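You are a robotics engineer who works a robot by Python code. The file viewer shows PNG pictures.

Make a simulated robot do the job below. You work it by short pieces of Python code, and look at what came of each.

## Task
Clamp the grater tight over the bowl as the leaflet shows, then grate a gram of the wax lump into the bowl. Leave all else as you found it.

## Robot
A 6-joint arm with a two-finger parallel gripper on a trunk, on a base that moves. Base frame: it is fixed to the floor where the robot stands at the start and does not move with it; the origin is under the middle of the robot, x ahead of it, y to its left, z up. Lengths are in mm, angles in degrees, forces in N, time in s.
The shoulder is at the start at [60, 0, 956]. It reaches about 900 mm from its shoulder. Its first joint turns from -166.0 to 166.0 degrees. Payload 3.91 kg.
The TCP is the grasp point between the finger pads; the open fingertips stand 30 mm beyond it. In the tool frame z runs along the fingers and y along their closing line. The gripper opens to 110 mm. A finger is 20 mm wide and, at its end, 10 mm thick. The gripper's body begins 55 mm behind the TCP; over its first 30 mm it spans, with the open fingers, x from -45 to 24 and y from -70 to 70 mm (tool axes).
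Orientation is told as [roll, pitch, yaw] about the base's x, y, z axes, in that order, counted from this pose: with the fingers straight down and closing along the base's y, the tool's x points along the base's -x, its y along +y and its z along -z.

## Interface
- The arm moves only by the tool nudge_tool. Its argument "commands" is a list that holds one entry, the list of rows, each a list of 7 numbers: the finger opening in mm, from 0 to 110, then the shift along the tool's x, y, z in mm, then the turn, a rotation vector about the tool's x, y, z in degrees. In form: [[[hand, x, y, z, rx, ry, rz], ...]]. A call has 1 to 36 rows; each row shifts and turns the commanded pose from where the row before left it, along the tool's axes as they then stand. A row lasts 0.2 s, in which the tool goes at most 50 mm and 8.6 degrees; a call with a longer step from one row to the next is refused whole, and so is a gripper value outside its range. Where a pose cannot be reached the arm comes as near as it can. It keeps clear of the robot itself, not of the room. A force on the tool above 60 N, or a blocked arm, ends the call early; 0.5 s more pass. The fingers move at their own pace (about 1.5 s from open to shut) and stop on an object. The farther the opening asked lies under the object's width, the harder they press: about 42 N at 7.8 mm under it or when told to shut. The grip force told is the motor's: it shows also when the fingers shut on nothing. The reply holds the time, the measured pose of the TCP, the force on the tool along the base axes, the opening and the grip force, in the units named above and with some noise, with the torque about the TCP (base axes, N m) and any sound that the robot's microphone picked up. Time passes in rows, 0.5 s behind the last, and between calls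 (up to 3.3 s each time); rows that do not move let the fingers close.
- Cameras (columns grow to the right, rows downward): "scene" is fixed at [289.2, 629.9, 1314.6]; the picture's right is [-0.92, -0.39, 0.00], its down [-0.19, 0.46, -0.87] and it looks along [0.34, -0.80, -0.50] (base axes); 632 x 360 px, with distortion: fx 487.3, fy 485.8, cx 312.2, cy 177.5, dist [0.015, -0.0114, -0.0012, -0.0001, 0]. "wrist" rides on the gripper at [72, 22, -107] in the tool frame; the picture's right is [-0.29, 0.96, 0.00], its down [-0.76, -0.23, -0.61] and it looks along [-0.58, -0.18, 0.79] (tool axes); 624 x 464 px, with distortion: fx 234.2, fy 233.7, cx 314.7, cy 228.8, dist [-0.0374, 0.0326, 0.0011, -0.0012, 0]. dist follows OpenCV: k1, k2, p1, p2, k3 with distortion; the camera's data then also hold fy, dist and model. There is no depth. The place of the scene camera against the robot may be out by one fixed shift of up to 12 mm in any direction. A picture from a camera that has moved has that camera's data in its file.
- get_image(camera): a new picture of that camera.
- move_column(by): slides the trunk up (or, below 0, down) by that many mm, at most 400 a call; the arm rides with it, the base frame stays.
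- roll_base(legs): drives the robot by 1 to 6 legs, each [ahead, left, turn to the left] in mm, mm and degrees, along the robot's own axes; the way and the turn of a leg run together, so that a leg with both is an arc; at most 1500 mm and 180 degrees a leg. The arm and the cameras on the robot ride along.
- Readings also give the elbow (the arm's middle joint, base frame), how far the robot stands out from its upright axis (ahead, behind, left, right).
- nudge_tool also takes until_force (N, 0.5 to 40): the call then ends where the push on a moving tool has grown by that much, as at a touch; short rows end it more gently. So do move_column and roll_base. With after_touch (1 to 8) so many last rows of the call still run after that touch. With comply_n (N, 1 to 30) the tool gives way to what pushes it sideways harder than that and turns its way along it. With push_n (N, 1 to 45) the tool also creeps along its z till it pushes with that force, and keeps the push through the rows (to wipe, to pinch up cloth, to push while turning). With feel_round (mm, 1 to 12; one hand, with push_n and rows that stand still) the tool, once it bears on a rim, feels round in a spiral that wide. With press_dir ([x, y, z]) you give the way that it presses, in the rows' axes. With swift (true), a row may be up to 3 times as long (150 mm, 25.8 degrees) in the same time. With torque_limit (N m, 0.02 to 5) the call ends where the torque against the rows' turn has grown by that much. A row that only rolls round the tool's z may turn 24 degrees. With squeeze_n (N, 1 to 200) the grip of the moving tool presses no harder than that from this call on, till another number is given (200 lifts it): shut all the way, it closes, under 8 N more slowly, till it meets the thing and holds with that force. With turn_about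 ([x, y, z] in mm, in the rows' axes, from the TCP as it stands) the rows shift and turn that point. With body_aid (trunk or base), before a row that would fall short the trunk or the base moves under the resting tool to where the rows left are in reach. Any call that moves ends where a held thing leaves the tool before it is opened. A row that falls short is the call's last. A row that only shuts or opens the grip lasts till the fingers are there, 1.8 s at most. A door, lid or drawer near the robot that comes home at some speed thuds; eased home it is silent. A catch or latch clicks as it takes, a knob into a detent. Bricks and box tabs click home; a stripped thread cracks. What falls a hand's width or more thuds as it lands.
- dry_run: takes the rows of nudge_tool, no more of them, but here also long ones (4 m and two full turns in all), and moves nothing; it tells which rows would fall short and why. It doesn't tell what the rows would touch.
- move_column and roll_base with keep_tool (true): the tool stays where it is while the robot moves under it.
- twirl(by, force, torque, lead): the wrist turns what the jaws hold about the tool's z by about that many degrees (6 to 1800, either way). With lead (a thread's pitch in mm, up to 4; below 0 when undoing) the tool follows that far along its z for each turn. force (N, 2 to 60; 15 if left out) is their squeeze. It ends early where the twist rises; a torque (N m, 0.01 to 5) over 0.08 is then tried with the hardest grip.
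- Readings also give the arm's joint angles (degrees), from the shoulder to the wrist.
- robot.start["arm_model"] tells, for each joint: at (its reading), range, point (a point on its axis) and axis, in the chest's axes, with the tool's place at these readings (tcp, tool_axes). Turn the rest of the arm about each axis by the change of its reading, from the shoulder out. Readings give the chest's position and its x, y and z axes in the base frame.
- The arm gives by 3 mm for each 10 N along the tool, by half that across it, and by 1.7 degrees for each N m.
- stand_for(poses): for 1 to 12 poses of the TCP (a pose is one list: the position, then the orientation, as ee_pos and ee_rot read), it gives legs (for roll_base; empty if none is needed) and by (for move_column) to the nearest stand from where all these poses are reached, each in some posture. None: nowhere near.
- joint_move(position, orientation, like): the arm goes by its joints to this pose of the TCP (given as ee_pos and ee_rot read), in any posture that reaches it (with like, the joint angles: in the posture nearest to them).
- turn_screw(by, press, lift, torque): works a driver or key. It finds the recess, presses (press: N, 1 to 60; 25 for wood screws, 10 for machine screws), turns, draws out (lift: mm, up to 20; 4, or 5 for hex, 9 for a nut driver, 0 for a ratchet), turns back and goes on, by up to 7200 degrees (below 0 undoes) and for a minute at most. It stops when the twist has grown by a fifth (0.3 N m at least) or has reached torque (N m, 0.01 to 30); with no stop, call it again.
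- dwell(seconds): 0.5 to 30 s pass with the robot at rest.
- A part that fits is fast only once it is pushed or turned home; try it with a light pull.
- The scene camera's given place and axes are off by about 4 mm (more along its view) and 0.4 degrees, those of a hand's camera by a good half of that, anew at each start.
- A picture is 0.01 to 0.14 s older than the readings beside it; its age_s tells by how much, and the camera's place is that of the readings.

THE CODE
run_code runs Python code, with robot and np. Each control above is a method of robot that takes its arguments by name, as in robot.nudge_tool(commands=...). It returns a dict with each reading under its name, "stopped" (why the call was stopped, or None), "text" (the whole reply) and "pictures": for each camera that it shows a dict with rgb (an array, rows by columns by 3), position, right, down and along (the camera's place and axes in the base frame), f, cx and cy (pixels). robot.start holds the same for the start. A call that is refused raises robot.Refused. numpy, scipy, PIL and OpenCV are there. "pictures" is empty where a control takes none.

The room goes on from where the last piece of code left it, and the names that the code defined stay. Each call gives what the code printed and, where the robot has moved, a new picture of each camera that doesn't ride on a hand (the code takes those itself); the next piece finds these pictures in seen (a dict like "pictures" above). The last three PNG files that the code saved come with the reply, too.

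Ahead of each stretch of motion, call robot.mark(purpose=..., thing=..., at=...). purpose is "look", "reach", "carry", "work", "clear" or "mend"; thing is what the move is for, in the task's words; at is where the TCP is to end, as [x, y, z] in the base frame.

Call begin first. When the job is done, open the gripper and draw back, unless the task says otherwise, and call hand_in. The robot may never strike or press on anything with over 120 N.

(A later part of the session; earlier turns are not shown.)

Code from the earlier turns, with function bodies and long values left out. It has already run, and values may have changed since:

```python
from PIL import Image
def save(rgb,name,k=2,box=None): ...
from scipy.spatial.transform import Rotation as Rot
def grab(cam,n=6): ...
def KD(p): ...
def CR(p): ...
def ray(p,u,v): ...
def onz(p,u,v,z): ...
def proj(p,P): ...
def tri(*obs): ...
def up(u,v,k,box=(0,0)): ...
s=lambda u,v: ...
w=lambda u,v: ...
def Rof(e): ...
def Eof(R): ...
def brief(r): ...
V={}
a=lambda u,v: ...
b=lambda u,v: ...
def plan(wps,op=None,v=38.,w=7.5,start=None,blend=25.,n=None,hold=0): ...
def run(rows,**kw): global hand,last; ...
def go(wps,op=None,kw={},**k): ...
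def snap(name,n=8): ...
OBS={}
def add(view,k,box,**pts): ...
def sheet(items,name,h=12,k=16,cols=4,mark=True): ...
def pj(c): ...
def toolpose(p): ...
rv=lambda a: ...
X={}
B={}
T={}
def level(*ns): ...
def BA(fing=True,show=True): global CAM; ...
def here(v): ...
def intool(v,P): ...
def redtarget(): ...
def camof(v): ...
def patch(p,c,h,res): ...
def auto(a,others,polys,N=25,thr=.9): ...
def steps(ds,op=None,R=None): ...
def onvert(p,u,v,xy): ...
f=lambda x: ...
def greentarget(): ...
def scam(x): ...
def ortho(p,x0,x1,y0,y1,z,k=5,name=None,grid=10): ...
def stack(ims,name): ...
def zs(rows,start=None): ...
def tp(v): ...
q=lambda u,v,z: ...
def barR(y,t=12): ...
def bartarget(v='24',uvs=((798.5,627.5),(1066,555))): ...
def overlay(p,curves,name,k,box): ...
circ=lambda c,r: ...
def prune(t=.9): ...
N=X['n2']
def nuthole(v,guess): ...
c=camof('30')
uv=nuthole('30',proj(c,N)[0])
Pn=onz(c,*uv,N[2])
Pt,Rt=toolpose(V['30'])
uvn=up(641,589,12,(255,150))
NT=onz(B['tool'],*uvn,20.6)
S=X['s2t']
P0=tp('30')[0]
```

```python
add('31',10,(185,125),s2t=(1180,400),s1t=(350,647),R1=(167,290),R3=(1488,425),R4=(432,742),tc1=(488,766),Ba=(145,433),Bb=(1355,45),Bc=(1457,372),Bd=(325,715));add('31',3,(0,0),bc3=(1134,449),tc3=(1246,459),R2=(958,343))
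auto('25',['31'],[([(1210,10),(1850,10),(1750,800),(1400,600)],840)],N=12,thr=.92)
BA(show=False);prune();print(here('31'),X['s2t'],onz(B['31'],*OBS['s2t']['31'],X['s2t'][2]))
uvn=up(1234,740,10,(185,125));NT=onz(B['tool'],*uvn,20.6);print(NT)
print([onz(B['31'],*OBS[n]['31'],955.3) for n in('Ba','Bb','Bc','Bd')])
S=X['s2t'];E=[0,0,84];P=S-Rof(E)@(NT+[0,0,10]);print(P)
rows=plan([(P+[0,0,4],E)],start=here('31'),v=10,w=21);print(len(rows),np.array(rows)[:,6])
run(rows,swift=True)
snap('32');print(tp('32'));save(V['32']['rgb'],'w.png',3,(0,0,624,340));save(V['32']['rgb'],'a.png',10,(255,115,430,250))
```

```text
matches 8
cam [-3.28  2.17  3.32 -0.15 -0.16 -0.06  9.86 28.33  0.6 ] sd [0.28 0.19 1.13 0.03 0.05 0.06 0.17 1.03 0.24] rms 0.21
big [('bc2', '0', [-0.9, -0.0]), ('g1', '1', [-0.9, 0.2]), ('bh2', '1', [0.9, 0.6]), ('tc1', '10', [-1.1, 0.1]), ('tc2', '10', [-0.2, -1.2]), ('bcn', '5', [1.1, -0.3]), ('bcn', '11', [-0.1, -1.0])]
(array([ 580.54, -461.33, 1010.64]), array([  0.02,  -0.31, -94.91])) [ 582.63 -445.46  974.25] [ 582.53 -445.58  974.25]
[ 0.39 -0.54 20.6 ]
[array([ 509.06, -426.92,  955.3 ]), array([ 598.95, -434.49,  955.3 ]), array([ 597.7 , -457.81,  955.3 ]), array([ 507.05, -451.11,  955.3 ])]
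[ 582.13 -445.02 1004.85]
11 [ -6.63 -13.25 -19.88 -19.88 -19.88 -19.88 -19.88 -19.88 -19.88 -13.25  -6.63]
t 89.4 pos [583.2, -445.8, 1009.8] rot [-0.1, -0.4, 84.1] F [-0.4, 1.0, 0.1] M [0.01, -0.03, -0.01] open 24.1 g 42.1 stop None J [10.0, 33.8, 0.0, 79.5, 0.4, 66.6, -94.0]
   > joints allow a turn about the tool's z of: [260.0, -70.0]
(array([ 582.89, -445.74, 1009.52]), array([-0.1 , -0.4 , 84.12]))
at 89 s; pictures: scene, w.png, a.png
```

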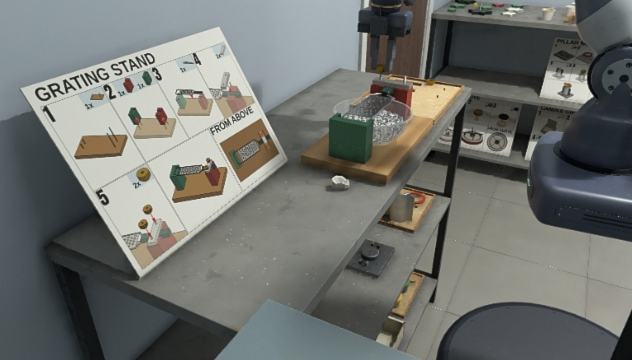

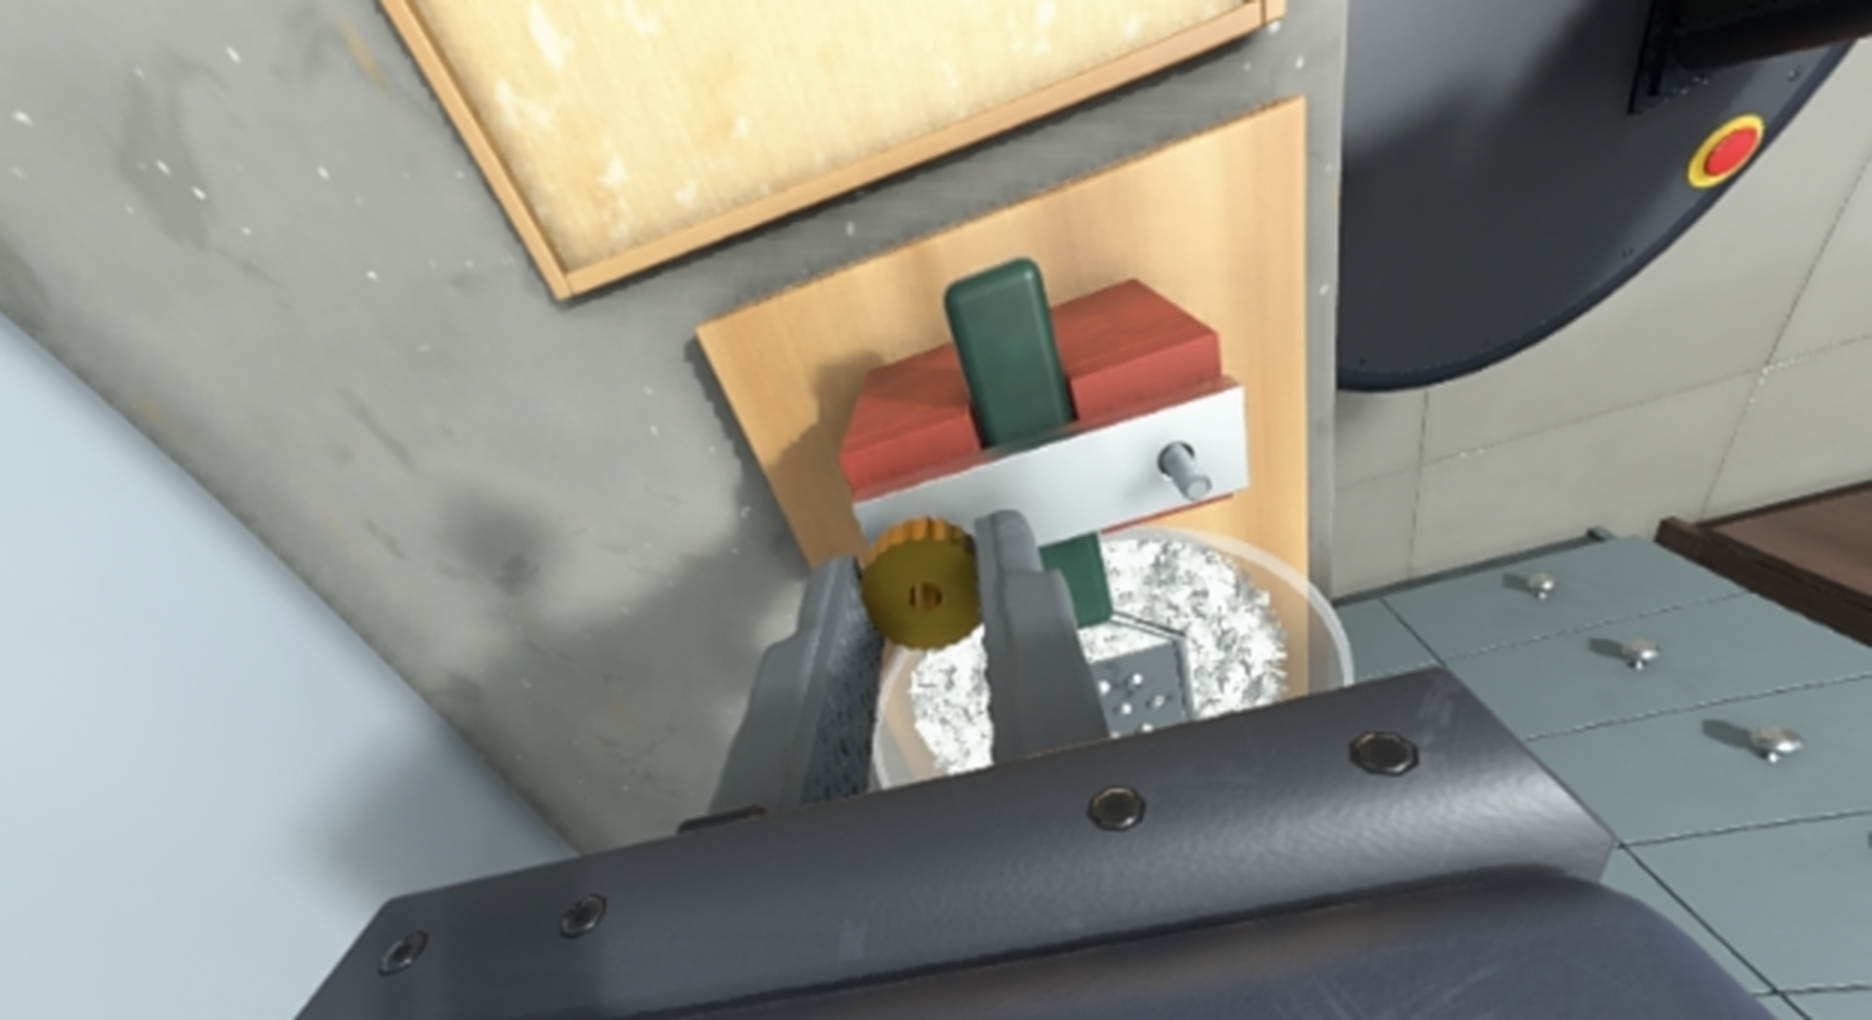

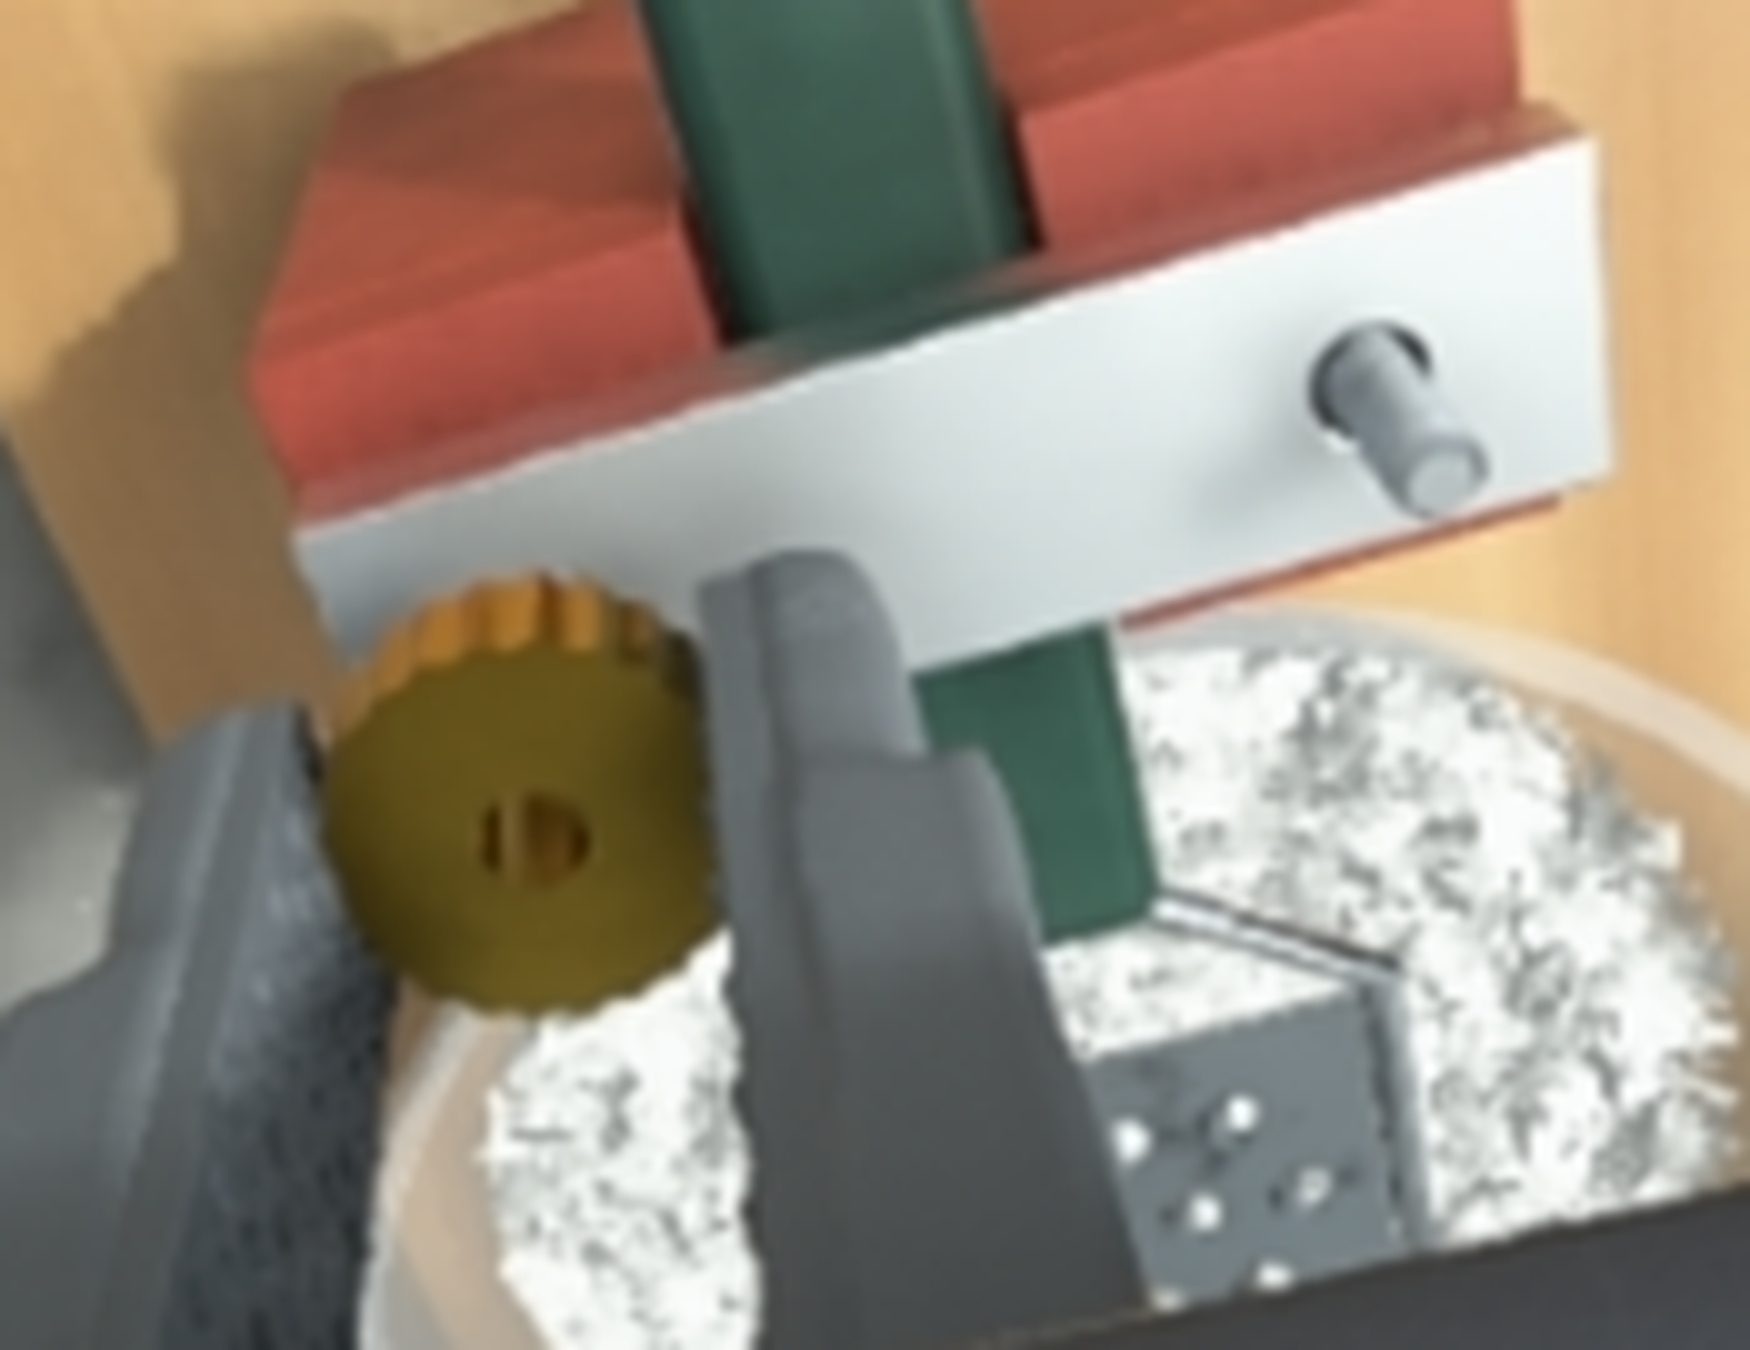

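```python
add('32',10,(255,115),s1t=(1444,476),Bd=(1595,135),Ba=(1612,470),Bc=(296,541),R3=(243,376));add('32',3,(0,0),bc3=(695,329),bc2=(1304,96),tc3=(558,301),tc1=(1283,16),R4=(1218,332))
auto('31',['32'],[([(1270,300),(1750,300),(1600,750),(1280,650)],840)],N=12,thr=.88)
BA(show=False);prune();print(here('32'),X['s2t'],X['s1t'],[X[n] for n in('Ba','Bc','Bd','R3','R4')])
NT=onz(B['tool'],*uvn,20.6);S=X['s2t'];E=[0,0,84.1];P=S-Rof(E)@(NT+[0,0,10]);print(NT,P)
d=P-T['32'][0];dr=Rot.from_matrix(Rof(E)@T['32'][1].T).as_rotvec(degrees=True);print(d,dr)
if np.linalg.norm(d[:2])<2.5:
    run(steps([[d[0],d[1],-.5,*dr]]+[[0,0,-1]]*12,R=T['32'][1]),until_force=4)
    snap('33');print(tp('33'));save(V['33']['rgb'],'a.png',10,(255,115,430,250));save(grab('scene')['rgb'],'s.png',20,(360,50,425,105))
```

```text
matches 3
cam [-3.25  2.17  3.24 -0.17 -0.15 -0.06  9.87 28.38  0.65] sd [0.26 0.18 1.12 0.03 0.05 0.06 0.17 1.01 0.23] rms 0.21
big [('bc2', '0', [-0.9, -0.0]), ('g1', '1', [-0.9, 0.2]), ('bh2', '1', [1.0, 0.6]), ('tc1', '10', [-1.2, 0.1]), ('tc2', '10', [-0.2, -1.2]), ('bcn', '5', [1.1, -0.3]), ('bcn', '11', [-0.0, -1.0])]
(array([ 582.48, -445.96, 1009.53]), array([-0.02, -0.38, 84.1 ])) [ 582.68 -445.4   974.3 ] [ 524.35 -440.58  974.34] [array([ 509.47, -426.81,  955.7 ]), array([ 597.47, -457.63,  955.31]), array([ 507.62, -450.62,  956.4 ]), array([ 597.79, -466.76,  945.  ]), array([ 507.98, -459.82,  946.12])]
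[ 0.41 -0.53 20.6 ] [ 582.2  -444.94 1004.9 ]
[-0.28  1.02 -4.63] [-0.37  0.06 -0.  ]
t 92.3 pos [582.5, -445.1, 996.7] rot [0.1, 0.2, 83.9] F [0.0, -0.4, -1.7] M [0.02, 0.0, -0.02] open 24.1 g 42.0 stop None J [9.5, 34.8, 0.0, 80.3, -0.3, 65.0, -93.2]
   > joints allow a turn about the tool's z of: [260.0, -80.0]
(array([ 582.98, -444.75,  996.2 ]), array([ 0.09,  0.25, 83.97]))
at 92 s; pictures: scene, a.png, s.png
```

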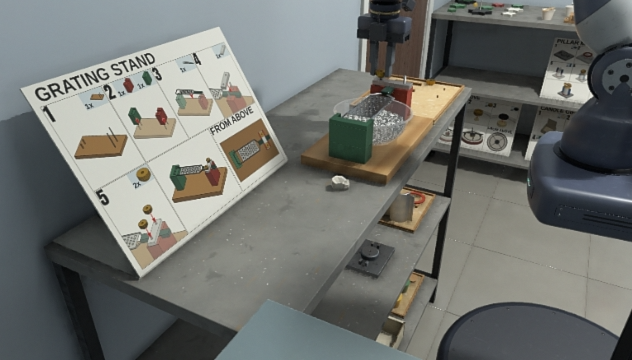

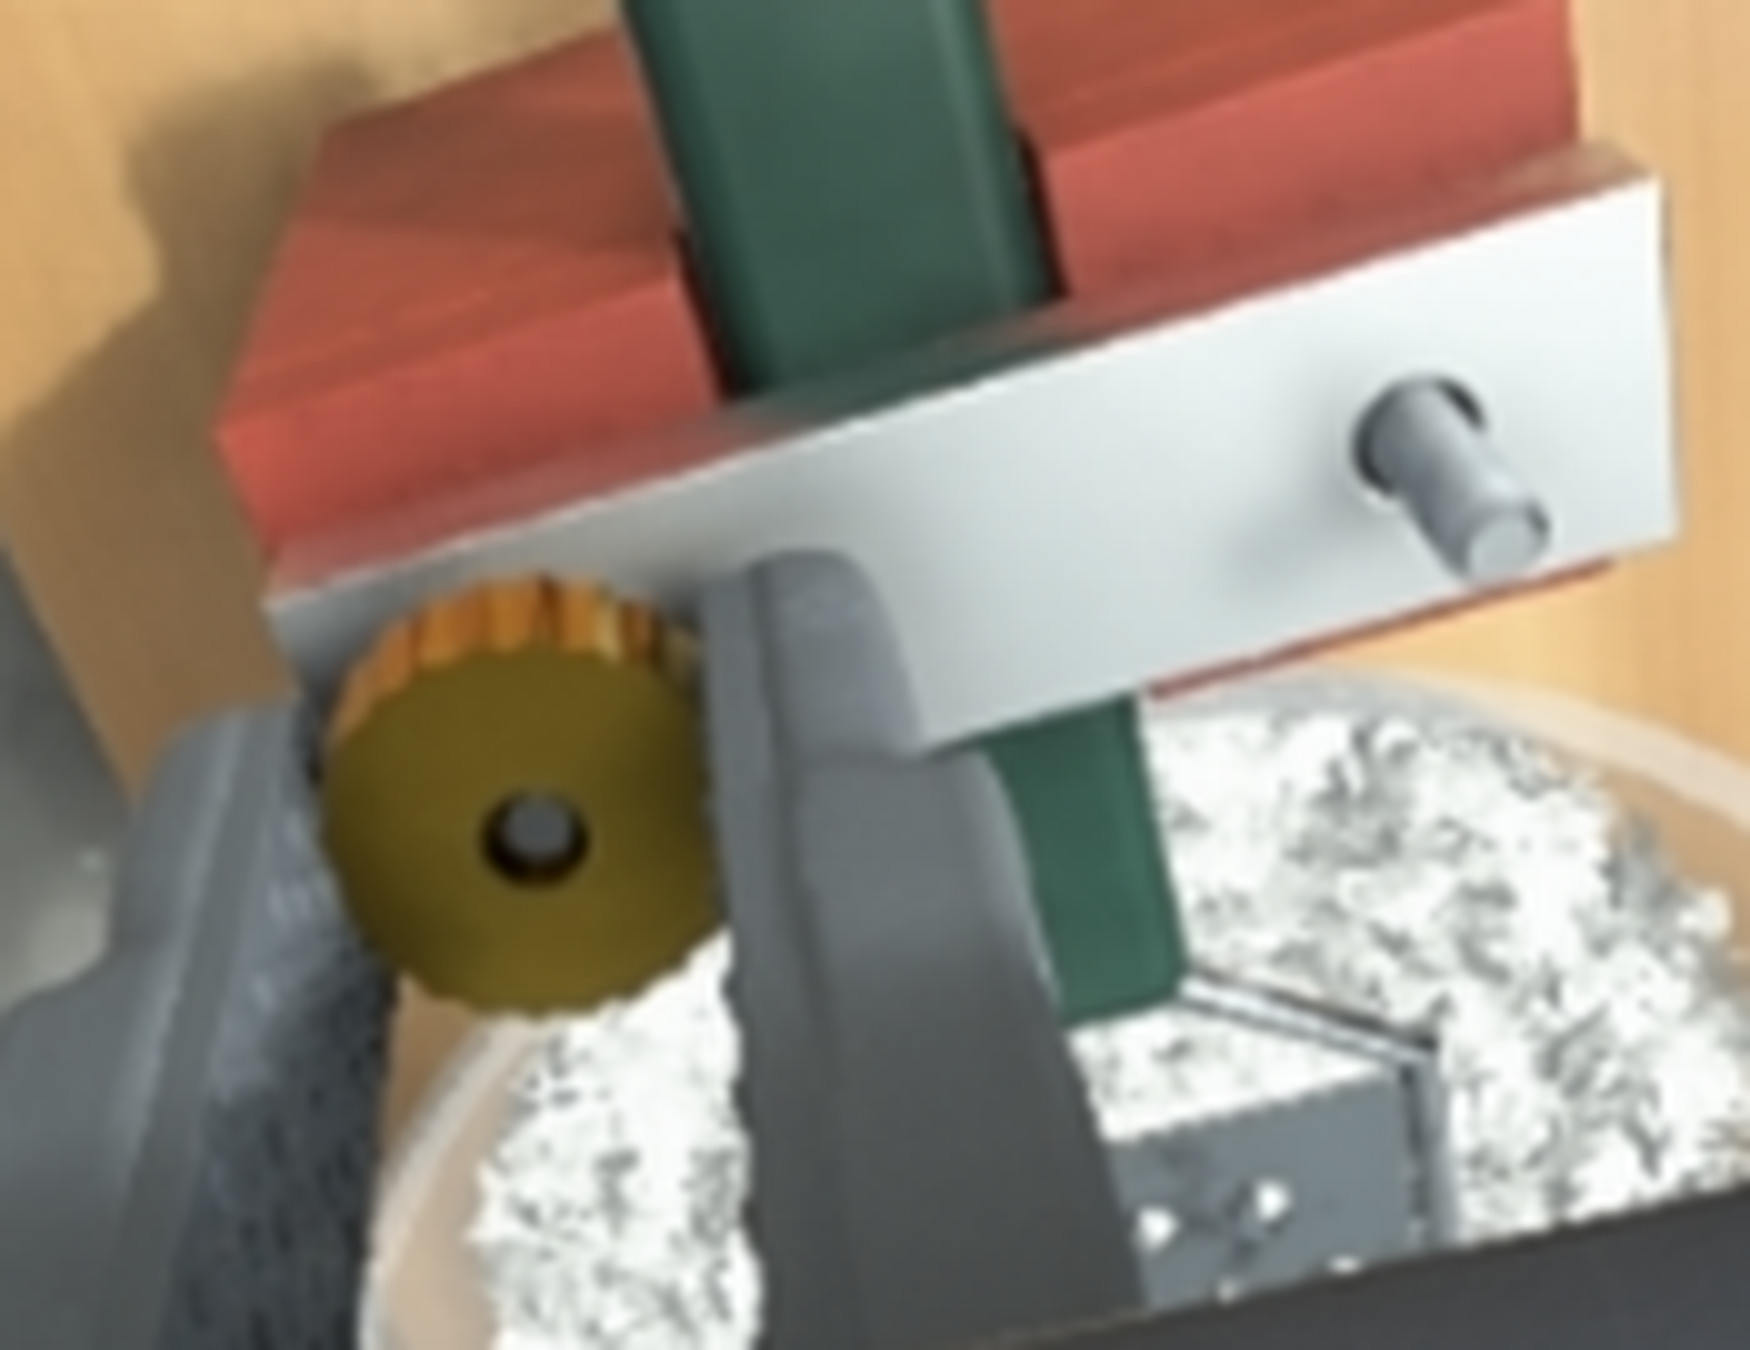

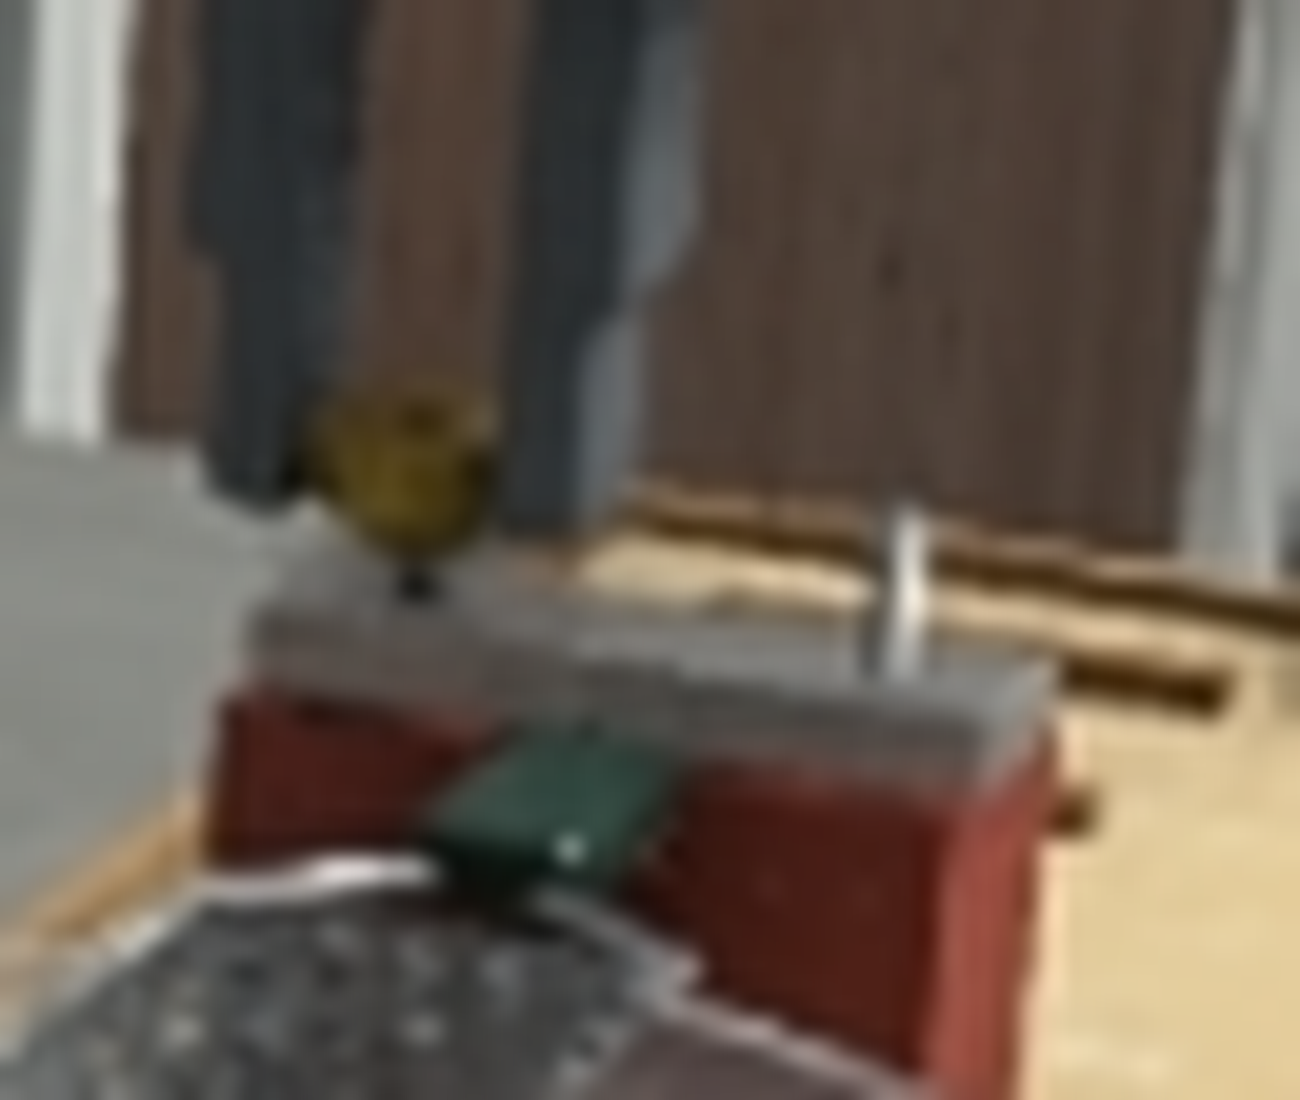

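```python
run(steps([[0,0,-.8]]*12,R=toolpose(V['33'])[1]),until_force=4)
snap('34');print(tp('34'));save(V['34']['rgb'],'a.png',10,(255,115,430,250));save(grab('scene')['rgb'],'s.png',20,(360,50,425,105))
```

```text
t 93.8 pos [582.4, -444.5, 994.9] rot [0.1, 0.2, 84.0] F [-0.4, 0.2, -1.4] M [0.0, -0.04, 0.01] open 24.1 g 41.6 stop stopped in row 5: the force on the tool changed by as much as was asked; the commanded pose now lies on the row's line, as far along as the tool got J [9.5, 35.0, 0.0, 80.5, -0.3, 64.5, -93.2]
   > joints allow a turn about the tool's z of: [260.0, -80.0]
   > stopped in row 5: the force on the tool changed by as much as was asked; the commanded pose now lies on the row's line, as far along as the tool got
(array([ 582.46, -444.45,  994.4 ]), array([ 0.13,  0.2 , 84.01]))
at 94 s; pictures: scene, a.png, s.png
```

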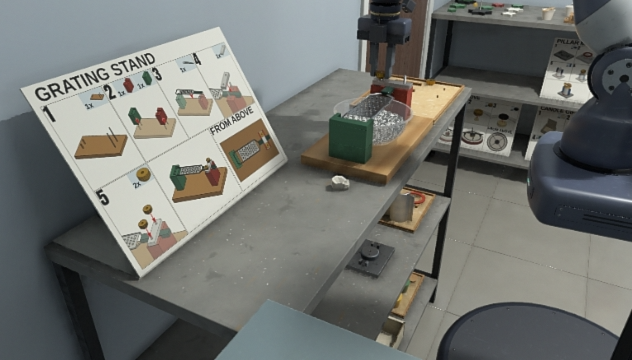

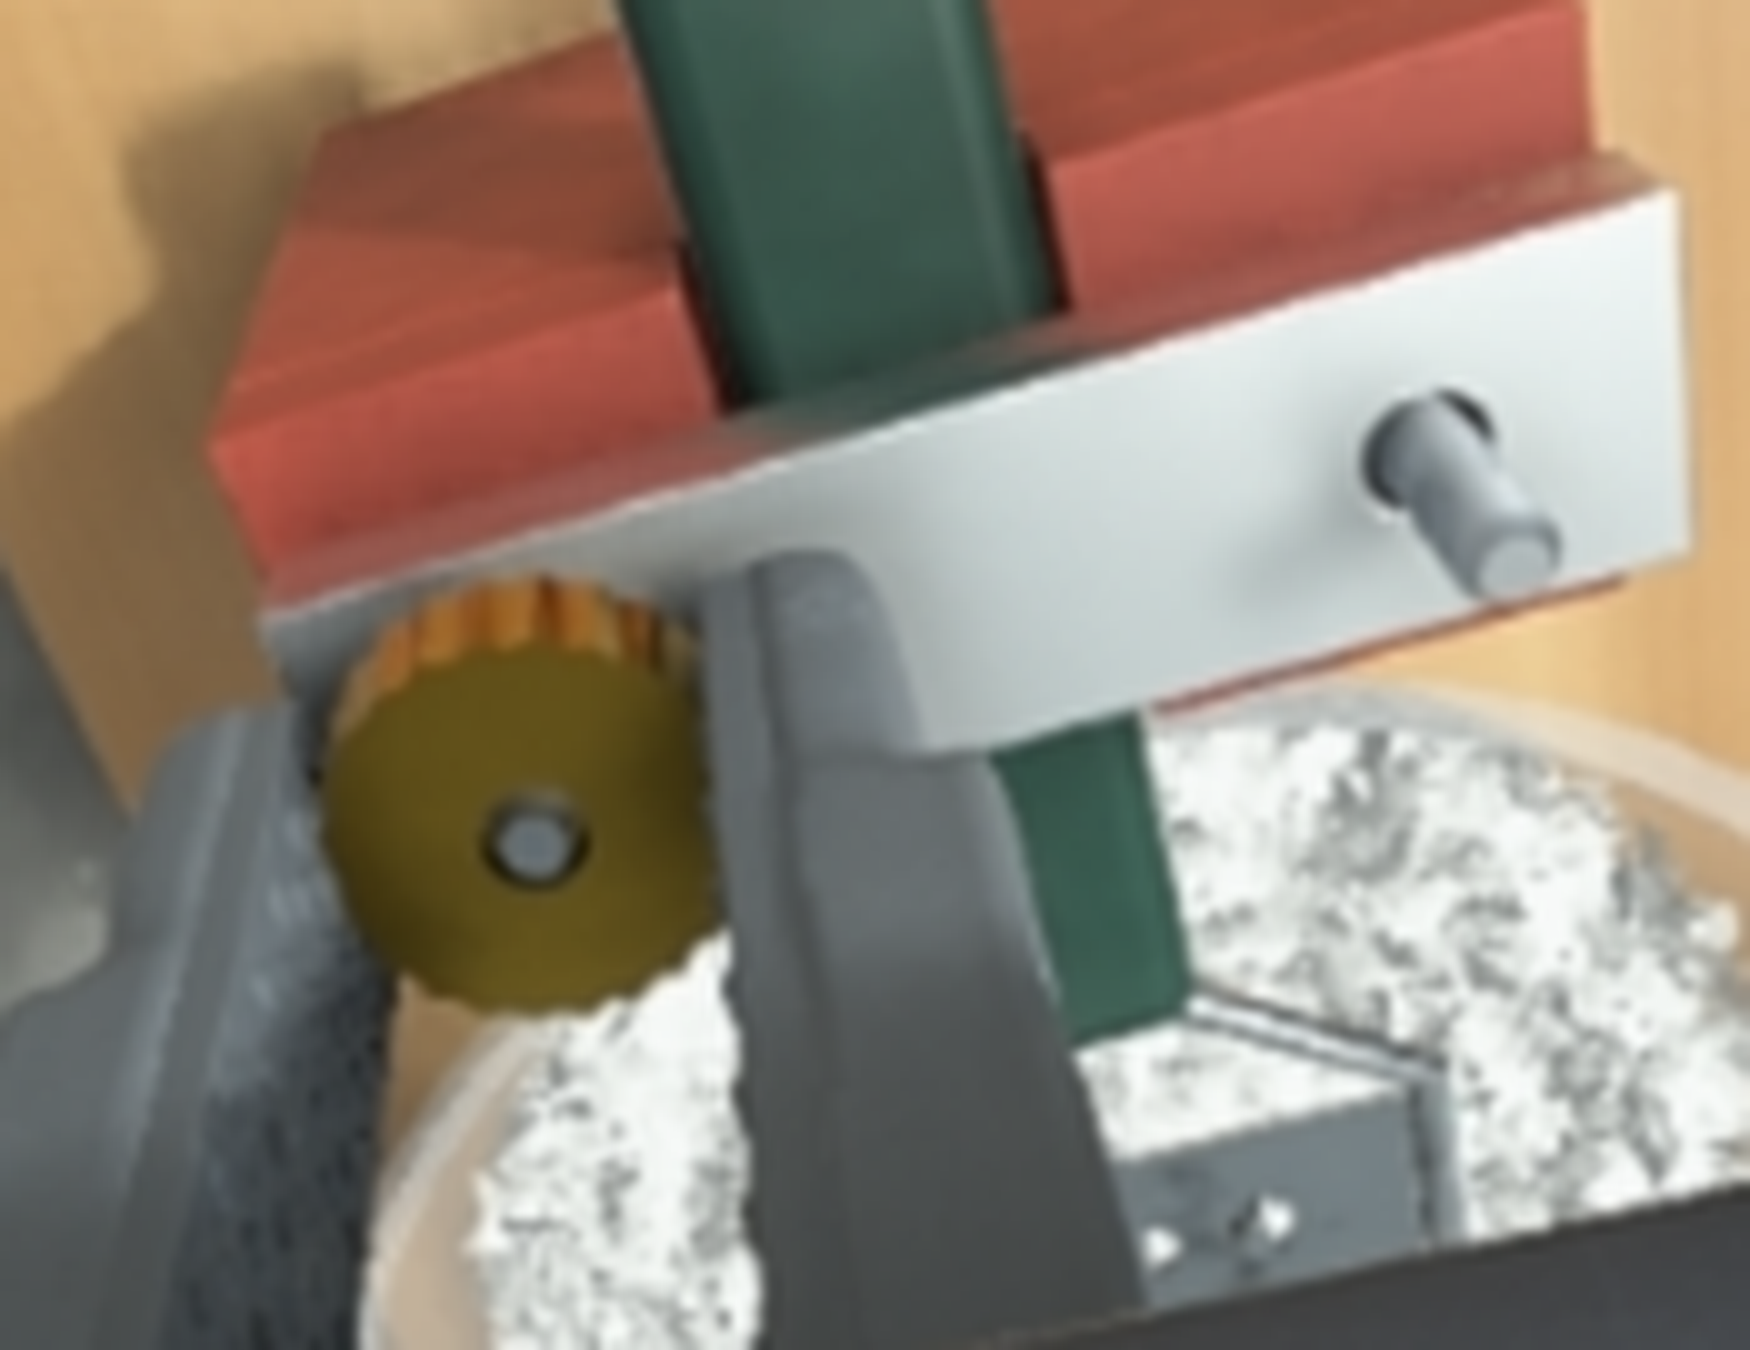

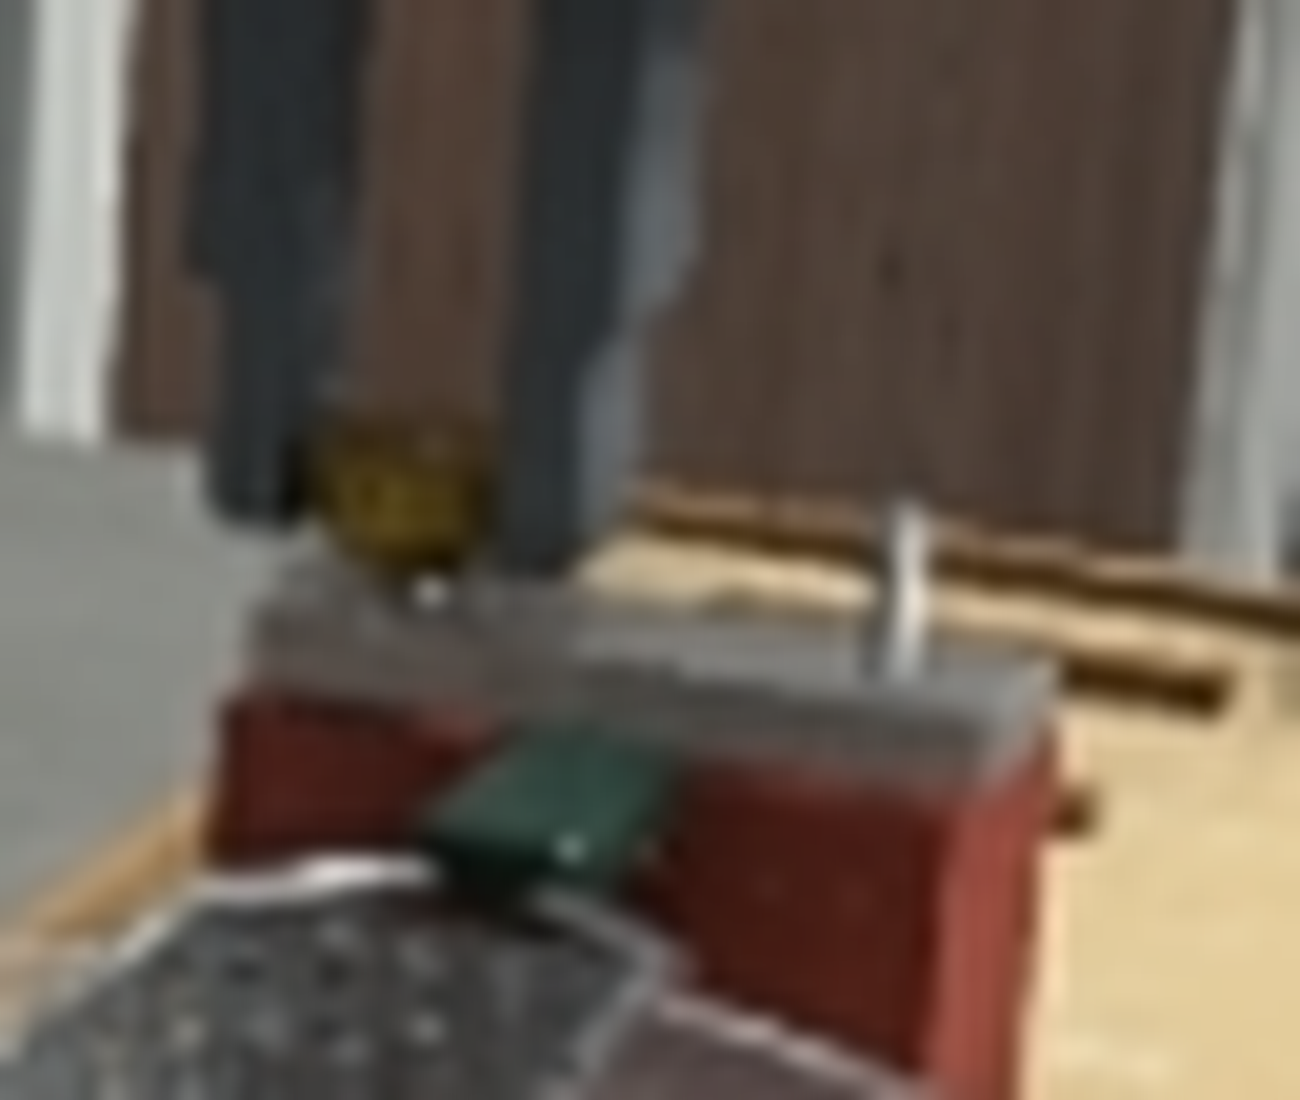

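```python
robot.mark(purpose='work',thing='first clamp nut, screwed down',at=[582.6,-445.2,990.5])
last=robot.twirl(by=1800,force=15,lead=1.0);brief(last);hand=last['opening']
snap('35');print(tp('35'));save(V['35']['rgb'],'a.png',6,(180,100,440,270));save(grab('scene')['rgb'],'s.png',20,(360,50,425,105))
```

```text
t 163.1 pos [582.8, -446.0, 992.3] rot [-0.5, 0.3, 35.5] F [-0.1, 0.1, -0.3] M [0.0, 0.01, 0.05] open 38.2 g 0.0 stop it turns too hard, or the strokes slip, at about 0.37 N m J [9.6, 35.0, 0.0, 80.9, -0.6, 63.9, -44.6]
   > mean force: [0.11, 0.09, -0.76]
   > fingers rolled: 1487.0
   > strokes: 12
   > stopped: it turns too hard, or the strokes slip, at about 0.37 N m
(array([ 582.52, -445.9 ,  991.49]), array([-0.5 ,  0.28, 35.55]))
at 163 s; pictures: scene, a.png, s.png
```

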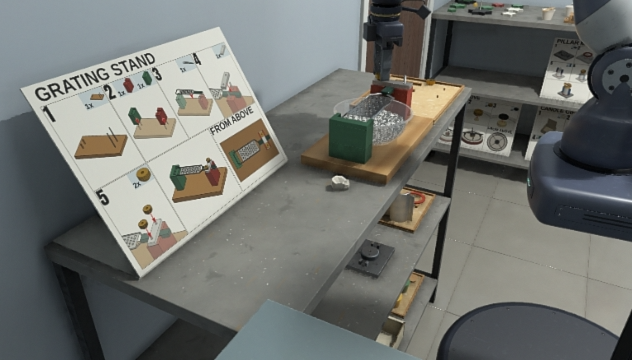

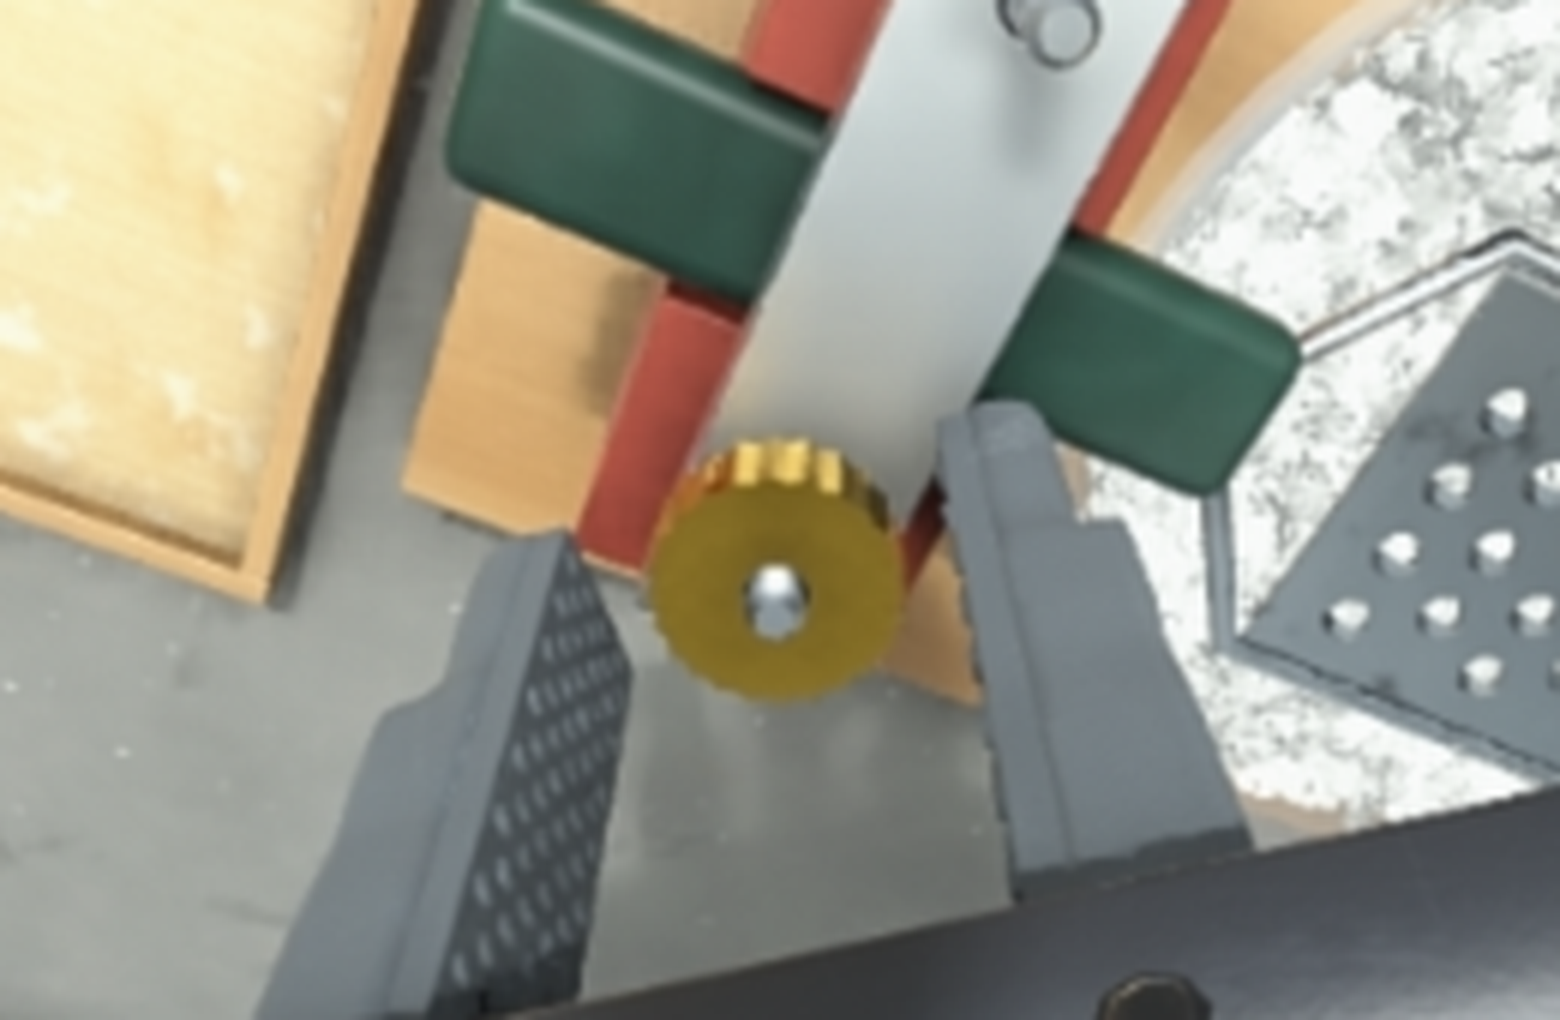

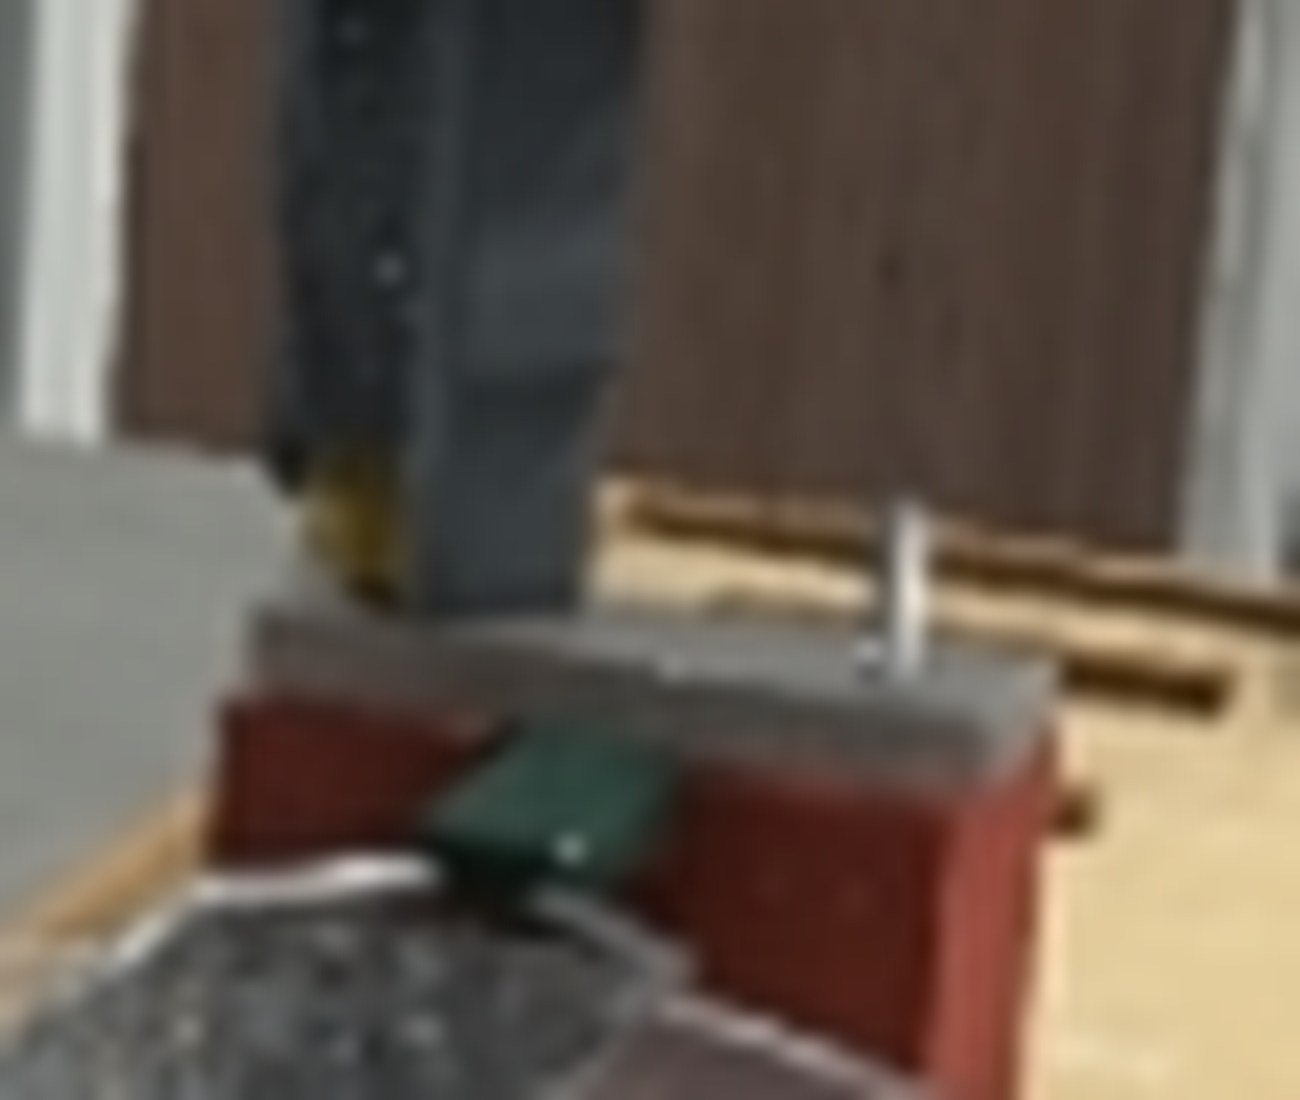

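```python
run([[12,0,0,0,0,0,0]]*2,squeeze_n=32)
snap('36')
run([[12,0,0,0,0,0,1.5]]*30,torque_limit=0.6)
snap('37')
a=[Image.fromarray(V[v]['rgb'].astype(np.uint8)).crop((270,160,350,230)).resize((960,840),Image.LANCZOS) for v in('36','37')];stack(a,'a.png')
```

```text
t 164.3 pos [582.4, -446.4, 991.3] rot [-0.5, 0.3, 35.5] F [-2.1, 0.0, -0.8] M [0.0, 0.14, 0.0] open 24.3 g 28.9 stop None J [9.6, 35.1, 0.0, 81.0, -0.6, 63.8, -44.7]
   > mean force: [-1.19, 0.03, -0.28]
   > joints allow a turn about the tool's z of: [210.0, -120.0]
t 172.2 pos [582.8, -446.0, 991.2] rot [-0.5, -0.1, -8.9] F [0.1, -1.0, 1.7] M [0.03, 0.02, 0.23] open 25.1 g 30.8 stop None J [9.5, 35.2, 0.0, 80.8, -0.6, 64.0, -0.1]
   > joints allow a turn about the tool's z of: [170.0, -170.0]
at 172 s; pictures: scene, a.png
```

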